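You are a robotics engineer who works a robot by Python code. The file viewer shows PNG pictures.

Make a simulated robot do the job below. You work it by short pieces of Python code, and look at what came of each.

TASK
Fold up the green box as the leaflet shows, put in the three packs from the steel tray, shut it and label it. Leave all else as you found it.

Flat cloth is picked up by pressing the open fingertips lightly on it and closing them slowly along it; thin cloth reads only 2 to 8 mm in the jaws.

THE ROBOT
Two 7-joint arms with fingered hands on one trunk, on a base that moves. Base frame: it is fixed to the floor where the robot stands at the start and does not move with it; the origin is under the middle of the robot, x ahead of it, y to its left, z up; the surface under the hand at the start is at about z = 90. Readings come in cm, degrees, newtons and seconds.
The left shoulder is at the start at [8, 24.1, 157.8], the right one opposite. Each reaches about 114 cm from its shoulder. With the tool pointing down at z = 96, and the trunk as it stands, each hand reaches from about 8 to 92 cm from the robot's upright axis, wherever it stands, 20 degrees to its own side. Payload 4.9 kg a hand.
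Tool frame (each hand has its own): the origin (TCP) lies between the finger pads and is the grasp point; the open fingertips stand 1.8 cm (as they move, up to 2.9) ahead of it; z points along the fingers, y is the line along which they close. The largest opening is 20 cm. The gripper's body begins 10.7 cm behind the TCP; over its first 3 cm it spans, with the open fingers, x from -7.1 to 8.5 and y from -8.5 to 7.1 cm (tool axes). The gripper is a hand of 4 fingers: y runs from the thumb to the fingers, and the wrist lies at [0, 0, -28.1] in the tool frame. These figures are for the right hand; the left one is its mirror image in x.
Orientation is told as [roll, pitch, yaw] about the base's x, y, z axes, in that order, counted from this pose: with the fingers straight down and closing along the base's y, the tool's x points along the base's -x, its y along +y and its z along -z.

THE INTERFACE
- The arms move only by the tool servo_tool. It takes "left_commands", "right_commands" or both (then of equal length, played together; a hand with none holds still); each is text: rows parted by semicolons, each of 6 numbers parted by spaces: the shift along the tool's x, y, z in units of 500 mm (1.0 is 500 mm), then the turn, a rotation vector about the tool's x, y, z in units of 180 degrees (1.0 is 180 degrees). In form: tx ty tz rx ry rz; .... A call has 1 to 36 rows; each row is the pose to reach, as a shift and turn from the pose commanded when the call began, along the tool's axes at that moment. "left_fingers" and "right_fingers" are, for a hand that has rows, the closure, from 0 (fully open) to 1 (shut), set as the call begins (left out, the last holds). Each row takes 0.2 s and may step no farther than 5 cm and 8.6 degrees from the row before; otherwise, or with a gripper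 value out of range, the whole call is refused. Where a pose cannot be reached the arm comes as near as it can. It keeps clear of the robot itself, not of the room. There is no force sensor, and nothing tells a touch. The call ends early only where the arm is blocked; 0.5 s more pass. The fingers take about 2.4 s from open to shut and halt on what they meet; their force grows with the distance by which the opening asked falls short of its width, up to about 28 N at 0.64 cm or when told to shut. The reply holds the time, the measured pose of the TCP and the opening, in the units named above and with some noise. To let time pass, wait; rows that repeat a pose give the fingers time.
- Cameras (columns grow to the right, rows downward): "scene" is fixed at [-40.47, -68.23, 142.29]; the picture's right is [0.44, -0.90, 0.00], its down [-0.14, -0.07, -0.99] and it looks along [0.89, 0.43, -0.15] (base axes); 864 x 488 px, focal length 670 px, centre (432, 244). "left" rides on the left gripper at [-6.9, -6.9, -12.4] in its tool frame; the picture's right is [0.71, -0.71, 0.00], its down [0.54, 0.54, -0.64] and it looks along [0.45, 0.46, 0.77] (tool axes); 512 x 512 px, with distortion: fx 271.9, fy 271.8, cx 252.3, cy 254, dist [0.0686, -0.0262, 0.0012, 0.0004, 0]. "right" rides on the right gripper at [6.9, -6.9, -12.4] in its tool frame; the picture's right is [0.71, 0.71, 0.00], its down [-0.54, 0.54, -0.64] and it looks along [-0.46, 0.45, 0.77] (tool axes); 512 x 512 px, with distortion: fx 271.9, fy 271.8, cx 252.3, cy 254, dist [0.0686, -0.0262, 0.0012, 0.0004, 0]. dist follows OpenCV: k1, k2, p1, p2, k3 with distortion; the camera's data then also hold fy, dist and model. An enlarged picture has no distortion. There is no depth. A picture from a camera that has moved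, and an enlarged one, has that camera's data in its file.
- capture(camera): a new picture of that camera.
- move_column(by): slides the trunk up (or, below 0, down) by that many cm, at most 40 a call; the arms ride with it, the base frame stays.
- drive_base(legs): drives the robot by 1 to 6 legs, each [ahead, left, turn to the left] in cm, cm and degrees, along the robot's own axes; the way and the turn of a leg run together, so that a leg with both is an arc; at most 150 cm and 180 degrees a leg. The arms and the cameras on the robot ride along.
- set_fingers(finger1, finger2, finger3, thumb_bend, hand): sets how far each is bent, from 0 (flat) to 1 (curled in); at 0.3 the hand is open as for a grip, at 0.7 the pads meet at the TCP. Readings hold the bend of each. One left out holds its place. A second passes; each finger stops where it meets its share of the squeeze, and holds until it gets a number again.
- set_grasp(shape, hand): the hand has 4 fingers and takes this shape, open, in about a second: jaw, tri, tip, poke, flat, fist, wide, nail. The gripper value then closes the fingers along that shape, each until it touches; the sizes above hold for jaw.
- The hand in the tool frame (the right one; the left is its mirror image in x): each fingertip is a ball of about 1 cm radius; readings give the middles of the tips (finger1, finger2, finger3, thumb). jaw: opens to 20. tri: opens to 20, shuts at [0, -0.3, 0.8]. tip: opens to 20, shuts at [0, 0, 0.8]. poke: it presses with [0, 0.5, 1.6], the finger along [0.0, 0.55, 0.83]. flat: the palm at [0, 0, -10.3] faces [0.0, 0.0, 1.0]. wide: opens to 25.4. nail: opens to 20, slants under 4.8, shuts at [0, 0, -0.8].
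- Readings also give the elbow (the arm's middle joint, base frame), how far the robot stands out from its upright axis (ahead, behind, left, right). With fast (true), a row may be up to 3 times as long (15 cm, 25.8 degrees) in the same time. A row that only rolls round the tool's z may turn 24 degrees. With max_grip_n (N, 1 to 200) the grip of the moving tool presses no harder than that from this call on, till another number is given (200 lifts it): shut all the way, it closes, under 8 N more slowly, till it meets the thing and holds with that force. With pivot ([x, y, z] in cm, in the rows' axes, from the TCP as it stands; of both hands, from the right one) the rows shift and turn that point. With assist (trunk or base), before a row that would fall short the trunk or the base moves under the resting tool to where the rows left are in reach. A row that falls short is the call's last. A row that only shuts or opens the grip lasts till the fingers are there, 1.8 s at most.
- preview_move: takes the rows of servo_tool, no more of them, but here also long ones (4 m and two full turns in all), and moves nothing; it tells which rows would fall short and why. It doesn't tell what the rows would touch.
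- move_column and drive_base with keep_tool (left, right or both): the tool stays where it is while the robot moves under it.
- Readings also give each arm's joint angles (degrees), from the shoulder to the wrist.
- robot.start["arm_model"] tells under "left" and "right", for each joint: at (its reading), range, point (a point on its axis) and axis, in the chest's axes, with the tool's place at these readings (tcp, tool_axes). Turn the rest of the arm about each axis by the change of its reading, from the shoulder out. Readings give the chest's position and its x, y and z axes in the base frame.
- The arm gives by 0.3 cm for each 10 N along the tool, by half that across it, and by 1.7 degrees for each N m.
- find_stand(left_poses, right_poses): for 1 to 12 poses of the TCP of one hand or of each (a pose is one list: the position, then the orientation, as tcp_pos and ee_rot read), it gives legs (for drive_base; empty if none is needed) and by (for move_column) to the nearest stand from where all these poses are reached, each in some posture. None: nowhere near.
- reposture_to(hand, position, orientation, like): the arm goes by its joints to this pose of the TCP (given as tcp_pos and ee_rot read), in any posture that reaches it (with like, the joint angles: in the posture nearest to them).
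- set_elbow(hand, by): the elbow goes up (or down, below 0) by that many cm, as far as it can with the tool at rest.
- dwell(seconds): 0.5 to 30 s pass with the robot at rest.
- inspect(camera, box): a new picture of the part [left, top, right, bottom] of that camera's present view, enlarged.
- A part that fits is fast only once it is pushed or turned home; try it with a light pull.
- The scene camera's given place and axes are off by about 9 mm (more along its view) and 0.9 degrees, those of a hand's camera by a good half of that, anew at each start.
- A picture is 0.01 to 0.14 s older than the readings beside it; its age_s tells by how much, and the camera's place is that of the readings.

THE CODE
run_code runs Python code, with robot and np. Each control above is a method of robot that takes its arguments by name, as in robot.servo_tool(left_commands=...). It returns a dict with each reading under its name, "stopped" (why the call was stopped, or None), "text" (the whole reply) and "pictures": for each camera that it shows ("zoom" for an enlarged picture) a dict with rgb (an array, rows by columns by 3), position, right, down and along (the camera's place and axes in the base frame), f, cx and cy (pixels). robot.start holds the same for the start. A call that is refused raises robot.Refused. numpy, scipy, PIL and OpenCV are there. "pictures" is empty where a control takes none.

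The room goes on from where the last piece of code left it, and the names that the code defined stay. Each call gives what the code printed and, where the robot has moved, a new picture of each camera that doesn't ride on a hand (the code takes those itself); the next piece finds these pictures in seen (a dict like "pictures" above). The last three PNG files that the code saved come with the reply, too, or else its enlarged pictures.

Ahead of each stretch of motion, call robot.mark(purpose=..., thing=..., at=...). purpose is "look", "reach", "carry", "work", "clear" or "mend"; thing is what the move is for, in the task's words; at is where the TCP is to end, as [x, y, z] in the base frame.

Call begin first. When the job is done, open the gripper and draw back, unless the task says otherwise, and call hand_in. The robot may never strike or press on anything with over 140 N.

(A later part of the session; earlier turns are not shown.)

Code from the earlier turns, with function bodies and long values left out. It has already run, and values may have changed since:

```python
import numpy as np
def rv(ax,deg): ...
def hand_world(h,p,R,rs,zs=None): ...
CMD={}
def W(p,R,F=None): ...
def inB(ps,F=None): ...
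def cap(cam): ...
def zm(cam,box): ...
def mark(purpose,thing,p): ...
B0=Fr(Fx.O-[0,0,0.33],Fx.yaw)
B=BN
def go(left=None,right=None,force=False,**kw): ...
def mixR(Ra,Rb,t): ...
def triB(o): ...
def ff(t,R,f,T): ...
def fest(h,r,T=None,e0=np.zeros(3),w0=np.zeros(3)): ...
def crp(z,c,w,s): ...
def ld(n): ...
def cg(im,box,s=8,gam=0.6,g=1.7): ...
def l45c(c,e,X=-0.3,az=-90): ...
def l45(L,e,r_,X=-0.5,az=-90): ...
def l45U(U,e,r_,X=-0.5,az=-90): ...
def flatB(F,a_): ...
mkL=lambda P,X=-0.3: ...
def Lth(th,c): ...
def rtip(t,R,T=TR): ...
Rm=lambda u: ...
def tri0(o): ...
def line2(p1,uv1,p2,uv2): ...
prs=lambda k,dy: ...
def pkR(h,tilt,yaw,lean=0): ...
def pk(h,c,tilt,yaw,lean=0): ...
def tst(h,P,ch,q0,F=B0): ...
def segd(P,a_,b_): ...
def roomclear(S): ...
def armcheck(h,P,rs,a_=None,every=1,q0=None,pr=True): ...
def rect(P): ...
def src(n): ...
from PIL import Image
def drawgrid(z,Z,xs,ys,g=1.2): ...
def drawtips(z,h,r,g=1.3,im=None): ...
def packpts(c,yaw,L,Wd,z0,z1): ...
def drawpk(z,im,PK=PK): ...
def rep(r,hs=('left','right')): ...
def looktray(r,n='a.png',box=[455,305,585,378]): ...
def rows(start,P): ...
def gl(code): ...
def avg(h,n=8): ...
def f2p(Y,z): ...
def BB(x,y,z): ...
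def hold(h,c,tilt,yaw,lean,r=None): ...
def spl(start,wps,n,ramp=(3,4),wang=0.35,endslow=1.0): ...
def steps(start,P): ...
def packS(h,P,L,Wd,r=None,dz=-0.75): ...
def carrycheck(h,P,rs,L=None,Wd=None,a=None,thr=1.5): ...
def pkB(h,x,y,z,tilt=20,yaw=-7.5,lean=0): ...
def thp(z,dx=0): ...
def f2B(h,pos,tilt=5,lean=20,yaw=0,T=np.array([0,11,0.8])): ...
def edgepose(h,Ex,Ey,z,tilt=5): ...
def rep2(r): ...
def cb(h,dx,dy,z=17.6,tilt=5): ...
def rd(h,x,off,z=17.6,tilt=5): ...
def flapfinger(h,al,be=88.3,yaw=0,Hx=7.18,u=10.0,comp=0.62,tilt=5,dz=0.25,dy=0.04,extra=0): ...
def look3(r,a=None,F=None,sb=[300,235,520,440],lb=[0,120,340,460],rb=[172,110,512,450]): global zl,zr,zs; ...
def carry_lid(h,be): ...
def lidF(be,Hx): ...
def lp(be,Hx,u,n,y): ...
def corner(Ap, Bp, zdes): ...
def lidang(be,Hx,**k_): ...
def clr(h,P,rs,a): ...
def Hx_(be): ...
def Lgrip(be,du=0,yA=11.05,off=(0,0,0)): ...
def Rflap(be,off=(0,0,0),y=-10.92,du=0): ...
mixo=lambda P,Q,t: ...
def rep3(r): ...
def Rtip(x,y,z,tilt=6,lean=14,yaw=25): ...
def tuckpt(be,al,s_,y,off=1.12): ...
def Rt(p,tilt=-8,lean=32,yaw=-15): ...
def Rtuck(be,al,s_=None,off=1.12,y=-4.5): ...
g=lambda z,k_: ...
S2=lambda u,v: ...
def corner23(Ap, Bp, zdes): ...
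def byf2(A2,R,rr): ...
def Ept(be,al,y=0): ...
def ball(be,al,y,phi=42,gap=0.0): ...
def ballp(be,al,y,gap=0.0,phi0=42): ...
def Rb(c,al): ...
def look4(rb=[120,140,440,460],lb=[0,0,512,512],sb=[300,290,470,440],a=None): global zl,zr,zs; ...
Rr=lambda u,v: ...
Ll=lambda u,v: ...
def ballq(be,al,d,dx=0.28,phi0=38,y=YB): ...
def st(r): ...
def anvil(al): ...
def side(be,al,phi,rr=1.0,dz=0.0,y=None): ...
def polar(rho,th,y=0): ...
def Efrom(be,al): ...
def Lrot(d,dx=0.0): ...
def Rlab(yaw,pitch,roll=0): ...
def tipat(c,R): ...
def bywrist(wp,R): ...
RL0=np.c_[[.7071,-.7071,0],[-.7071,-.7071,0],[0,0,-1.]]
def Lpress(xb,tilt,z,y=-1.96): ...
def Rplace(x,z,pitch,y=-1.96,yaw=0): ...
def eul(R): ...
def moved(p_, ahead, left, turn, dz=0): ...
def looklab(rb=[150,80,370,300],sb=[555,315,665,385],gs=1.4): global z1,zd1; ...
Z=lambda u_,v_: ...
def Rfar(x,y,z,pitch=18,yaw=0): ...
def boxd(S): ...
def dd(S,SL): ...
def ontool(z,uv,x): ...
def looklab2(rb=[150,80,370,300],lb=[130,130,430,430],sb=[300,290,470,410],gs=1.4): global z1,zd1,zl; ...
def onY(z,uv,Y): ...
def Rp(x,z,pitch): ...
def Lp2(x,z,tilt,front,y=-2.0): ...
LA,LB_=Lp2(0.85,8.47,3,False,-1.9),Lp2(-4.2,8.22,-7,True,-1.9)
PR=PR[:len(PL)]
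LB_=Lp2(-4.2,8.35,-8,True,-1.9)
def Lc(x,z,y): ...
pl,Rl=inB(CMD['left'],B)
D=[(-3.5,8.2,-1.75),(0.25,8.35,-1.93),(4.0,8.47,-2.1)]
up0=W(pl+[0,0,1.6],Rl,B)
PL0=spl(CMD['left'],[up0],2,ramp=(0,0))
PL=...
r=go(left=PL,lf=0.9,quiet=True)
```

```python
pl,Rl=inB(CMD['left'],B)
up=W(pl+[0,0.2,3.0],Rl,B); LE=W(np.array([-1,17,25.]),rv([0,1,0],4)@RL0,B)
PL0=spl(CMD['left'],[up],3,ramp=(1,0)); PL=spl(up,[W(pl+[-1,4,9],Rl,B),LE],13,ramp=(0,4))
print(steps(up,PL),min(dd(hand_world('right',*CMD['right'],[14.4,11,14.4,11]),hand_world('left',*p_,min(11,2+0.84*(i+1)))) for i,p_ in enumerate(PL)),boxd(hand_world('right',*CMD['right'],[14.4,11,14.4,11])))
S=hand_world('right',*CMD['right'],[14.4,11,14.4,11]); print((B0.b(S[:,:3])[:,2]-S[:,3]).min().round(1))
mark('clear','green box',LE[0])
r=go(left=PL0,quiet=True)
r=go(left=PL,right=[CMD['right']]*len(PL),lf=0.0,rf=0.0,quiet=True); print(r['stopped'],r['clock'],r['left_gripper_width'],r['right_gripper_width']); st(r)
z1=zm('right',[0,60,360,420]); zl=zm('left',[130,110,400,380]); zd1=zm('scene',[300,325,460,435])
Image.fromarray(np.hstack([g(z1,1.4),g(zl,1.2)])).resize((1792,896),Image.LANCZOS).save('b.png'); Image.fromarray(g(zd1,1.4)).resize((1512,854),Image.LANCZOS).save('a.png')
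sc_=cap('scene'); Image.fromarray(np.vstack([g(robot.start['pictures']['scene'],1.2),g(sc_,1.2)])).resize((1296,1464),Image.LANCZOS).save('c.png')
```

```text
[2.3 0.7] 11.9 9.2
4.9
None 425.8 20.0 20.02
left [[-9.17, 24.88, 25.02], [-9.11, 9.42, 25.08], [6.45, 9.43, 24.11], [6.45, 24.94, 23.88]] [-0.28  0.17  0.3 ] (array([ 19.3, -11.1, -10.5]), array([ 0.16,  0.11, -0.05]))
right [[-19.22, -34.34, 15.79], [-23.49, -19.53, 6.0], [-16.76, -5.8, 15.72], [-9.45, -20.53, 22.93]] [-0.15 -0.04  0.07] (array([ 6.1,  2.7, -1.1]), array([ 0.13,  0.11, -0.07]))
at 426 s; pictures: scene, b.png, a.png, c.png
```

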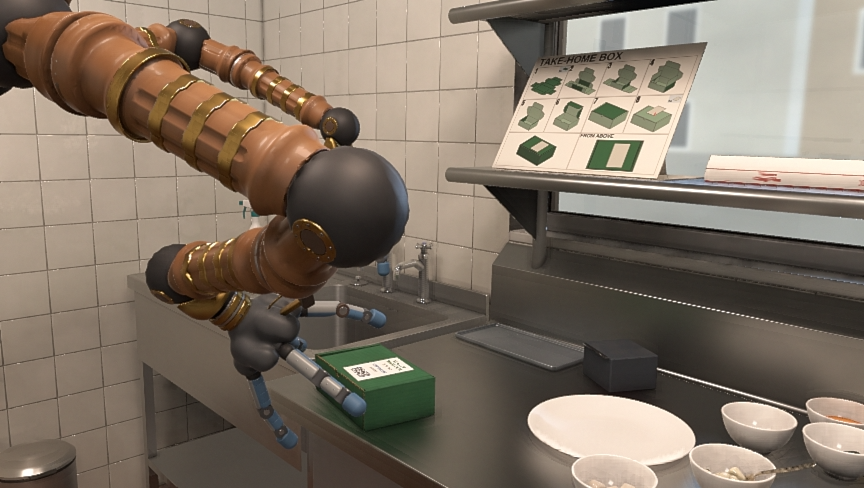

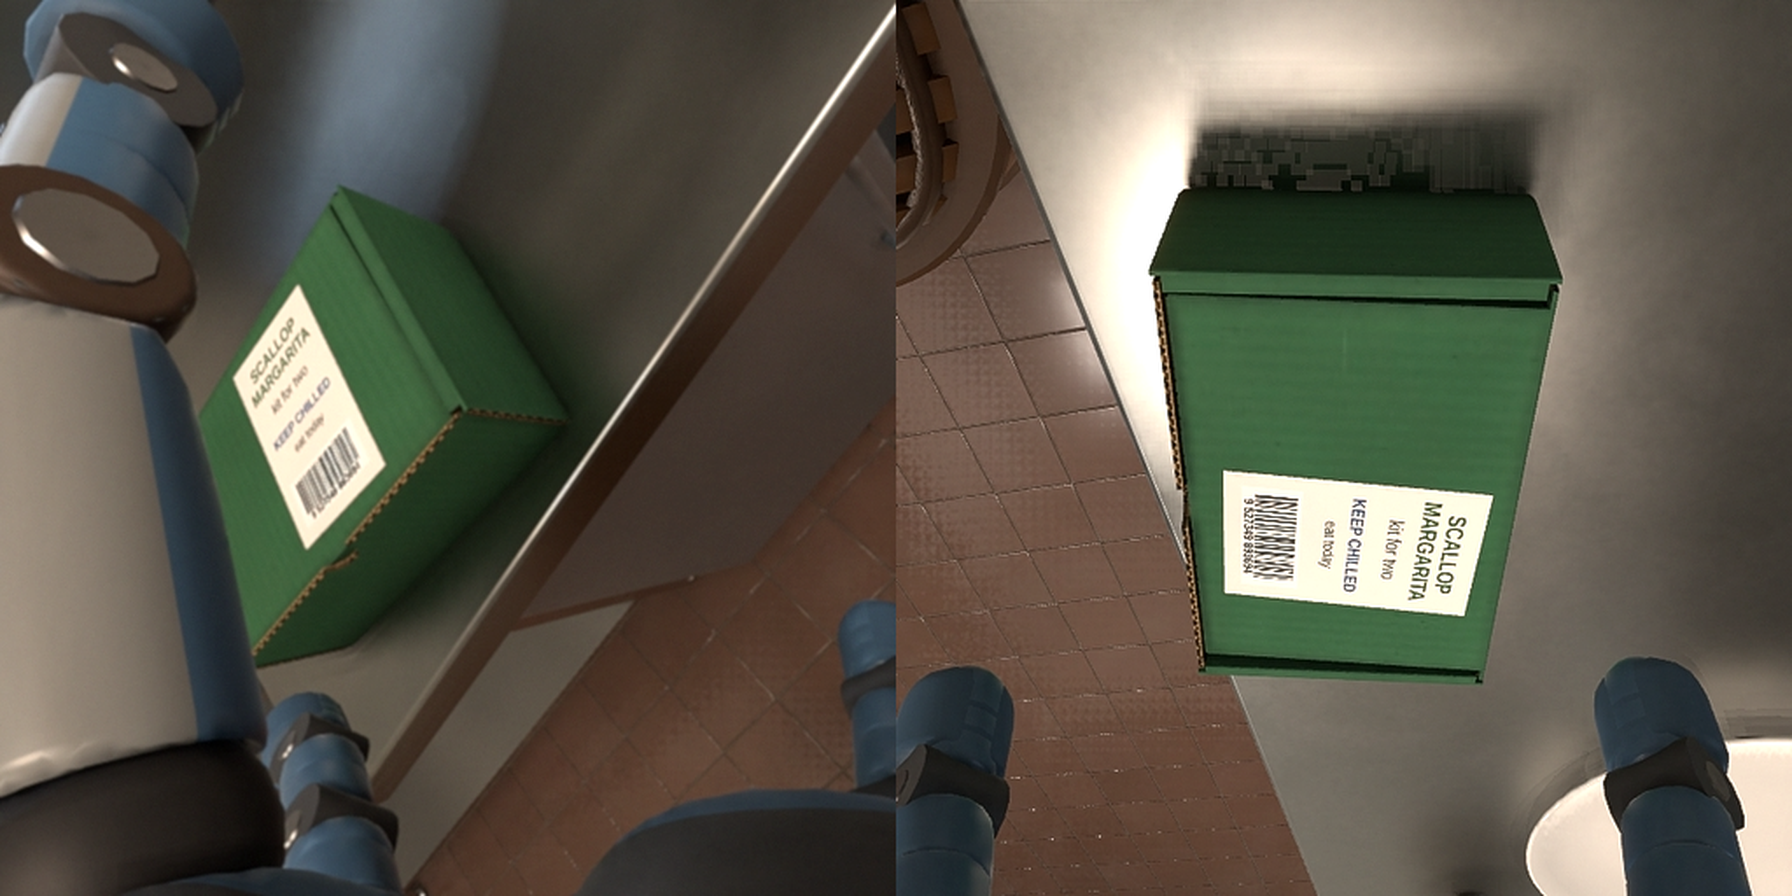

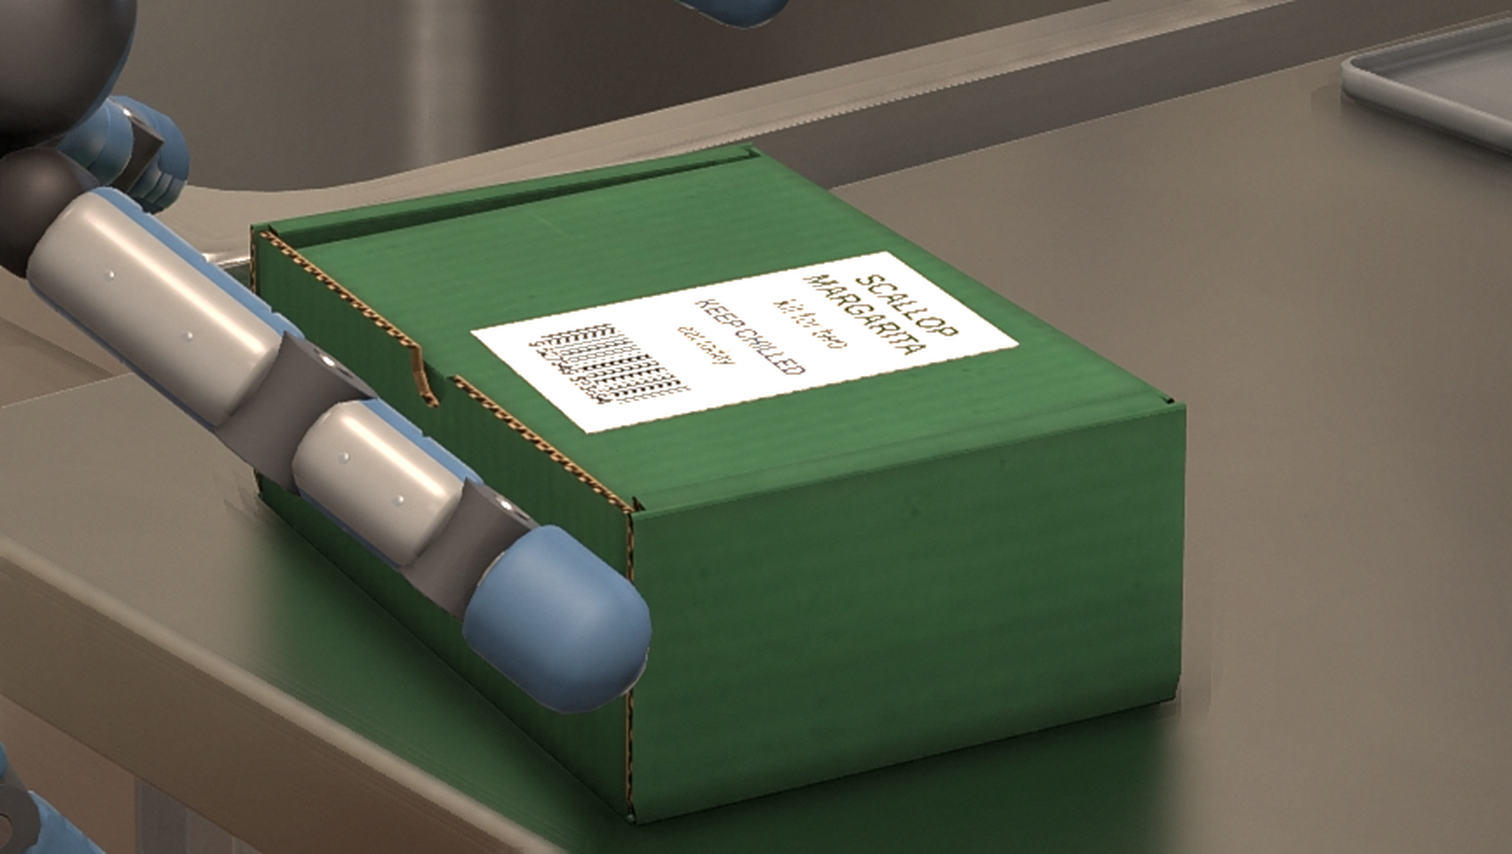

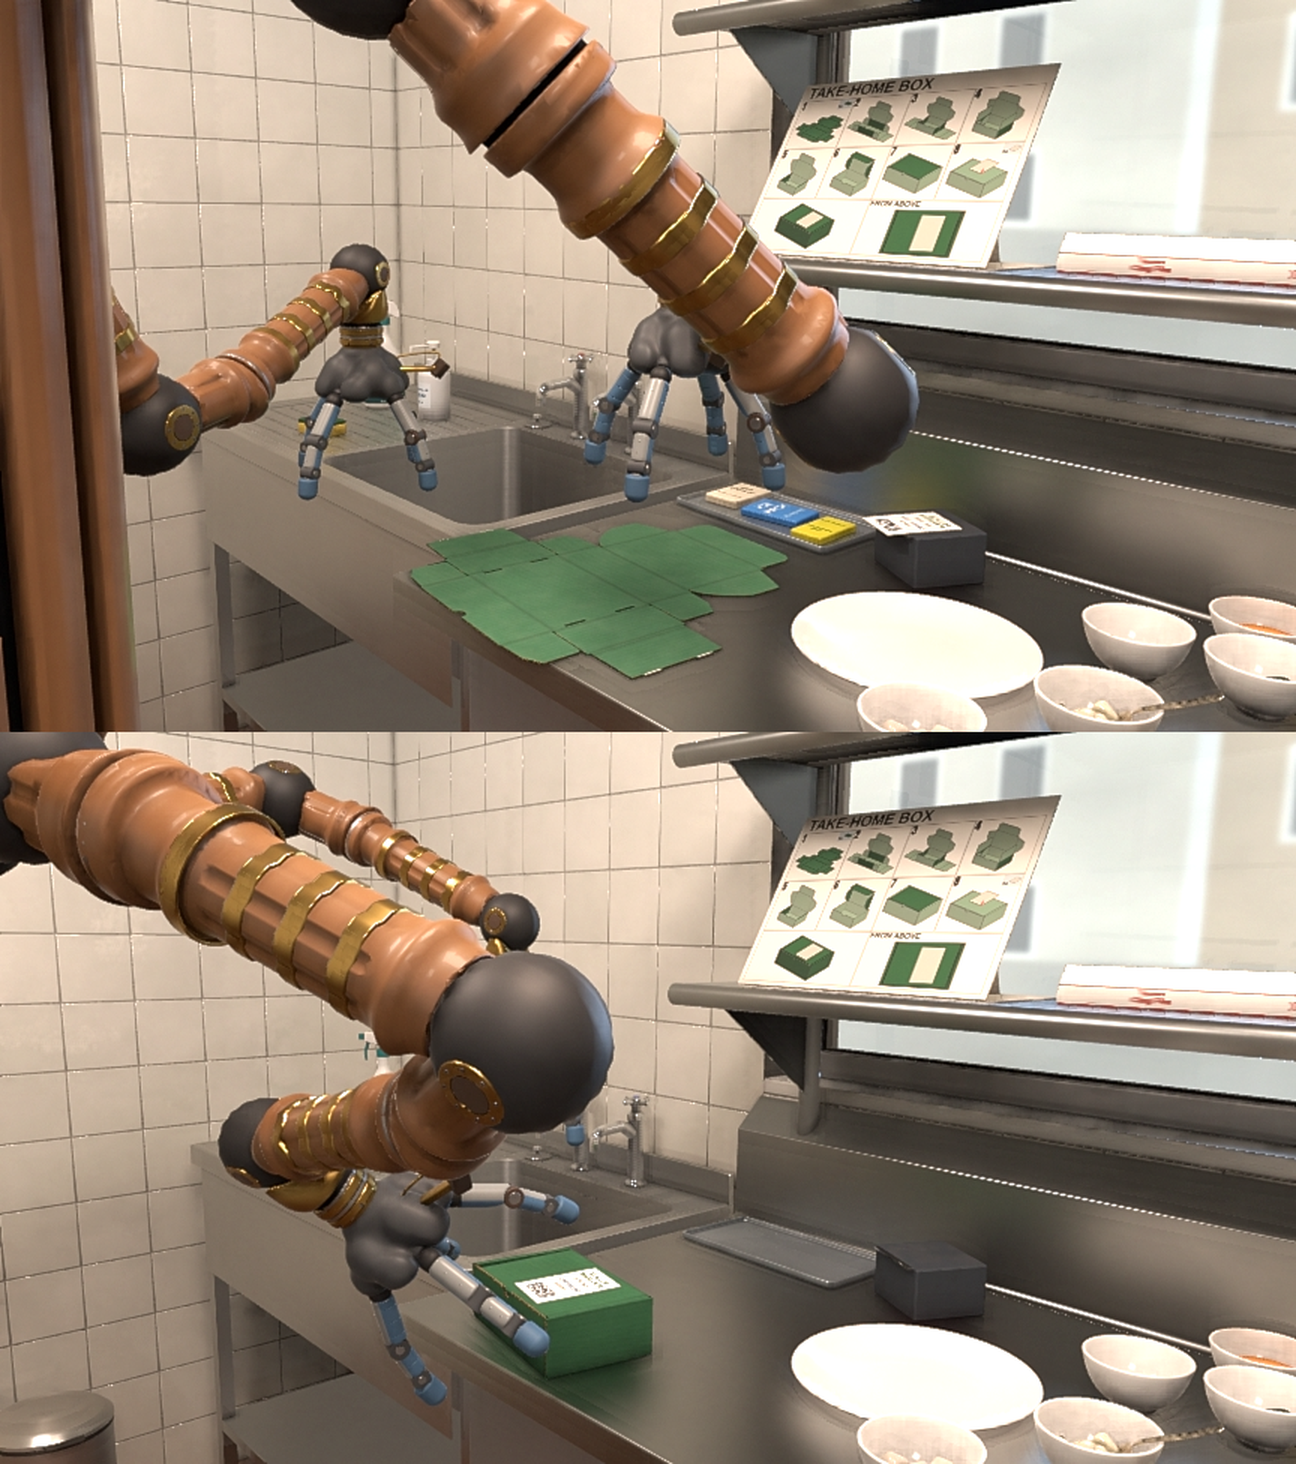

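```python
from PIL import Image
for cam in ("scene","left","right"):
    r = robot.capture(camera=cam)
    Image.fromarray(np.asarray(r["pictures"][cam]["rgb"]).astype(np.uint8)).save(f"final_{cam}.png")
print(r["text"][:1500])
```

```text
taken
at 426 s; pictures: final_scene.png, final_left.png, final_right.png
```

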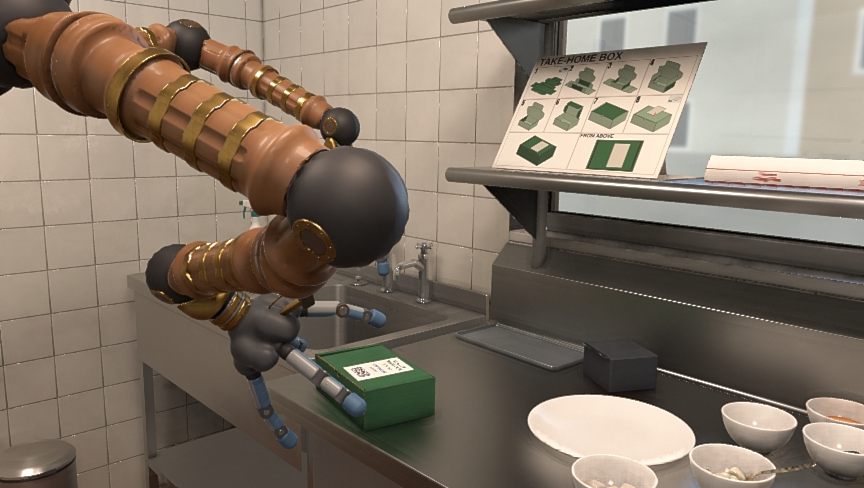

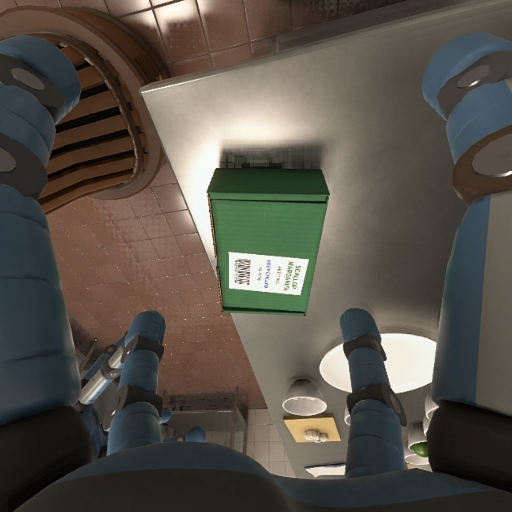

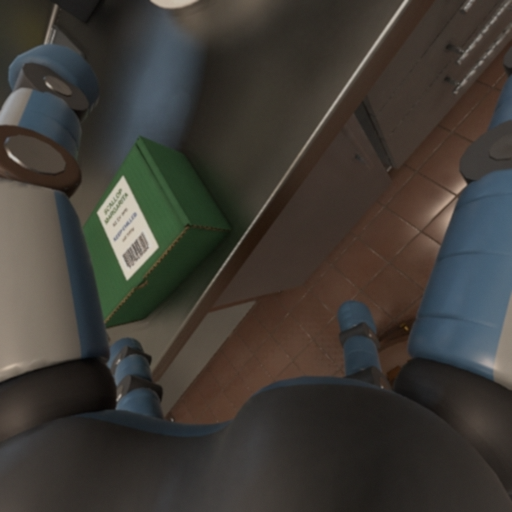

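Request:
hand_in()

```text
Handed in.
```

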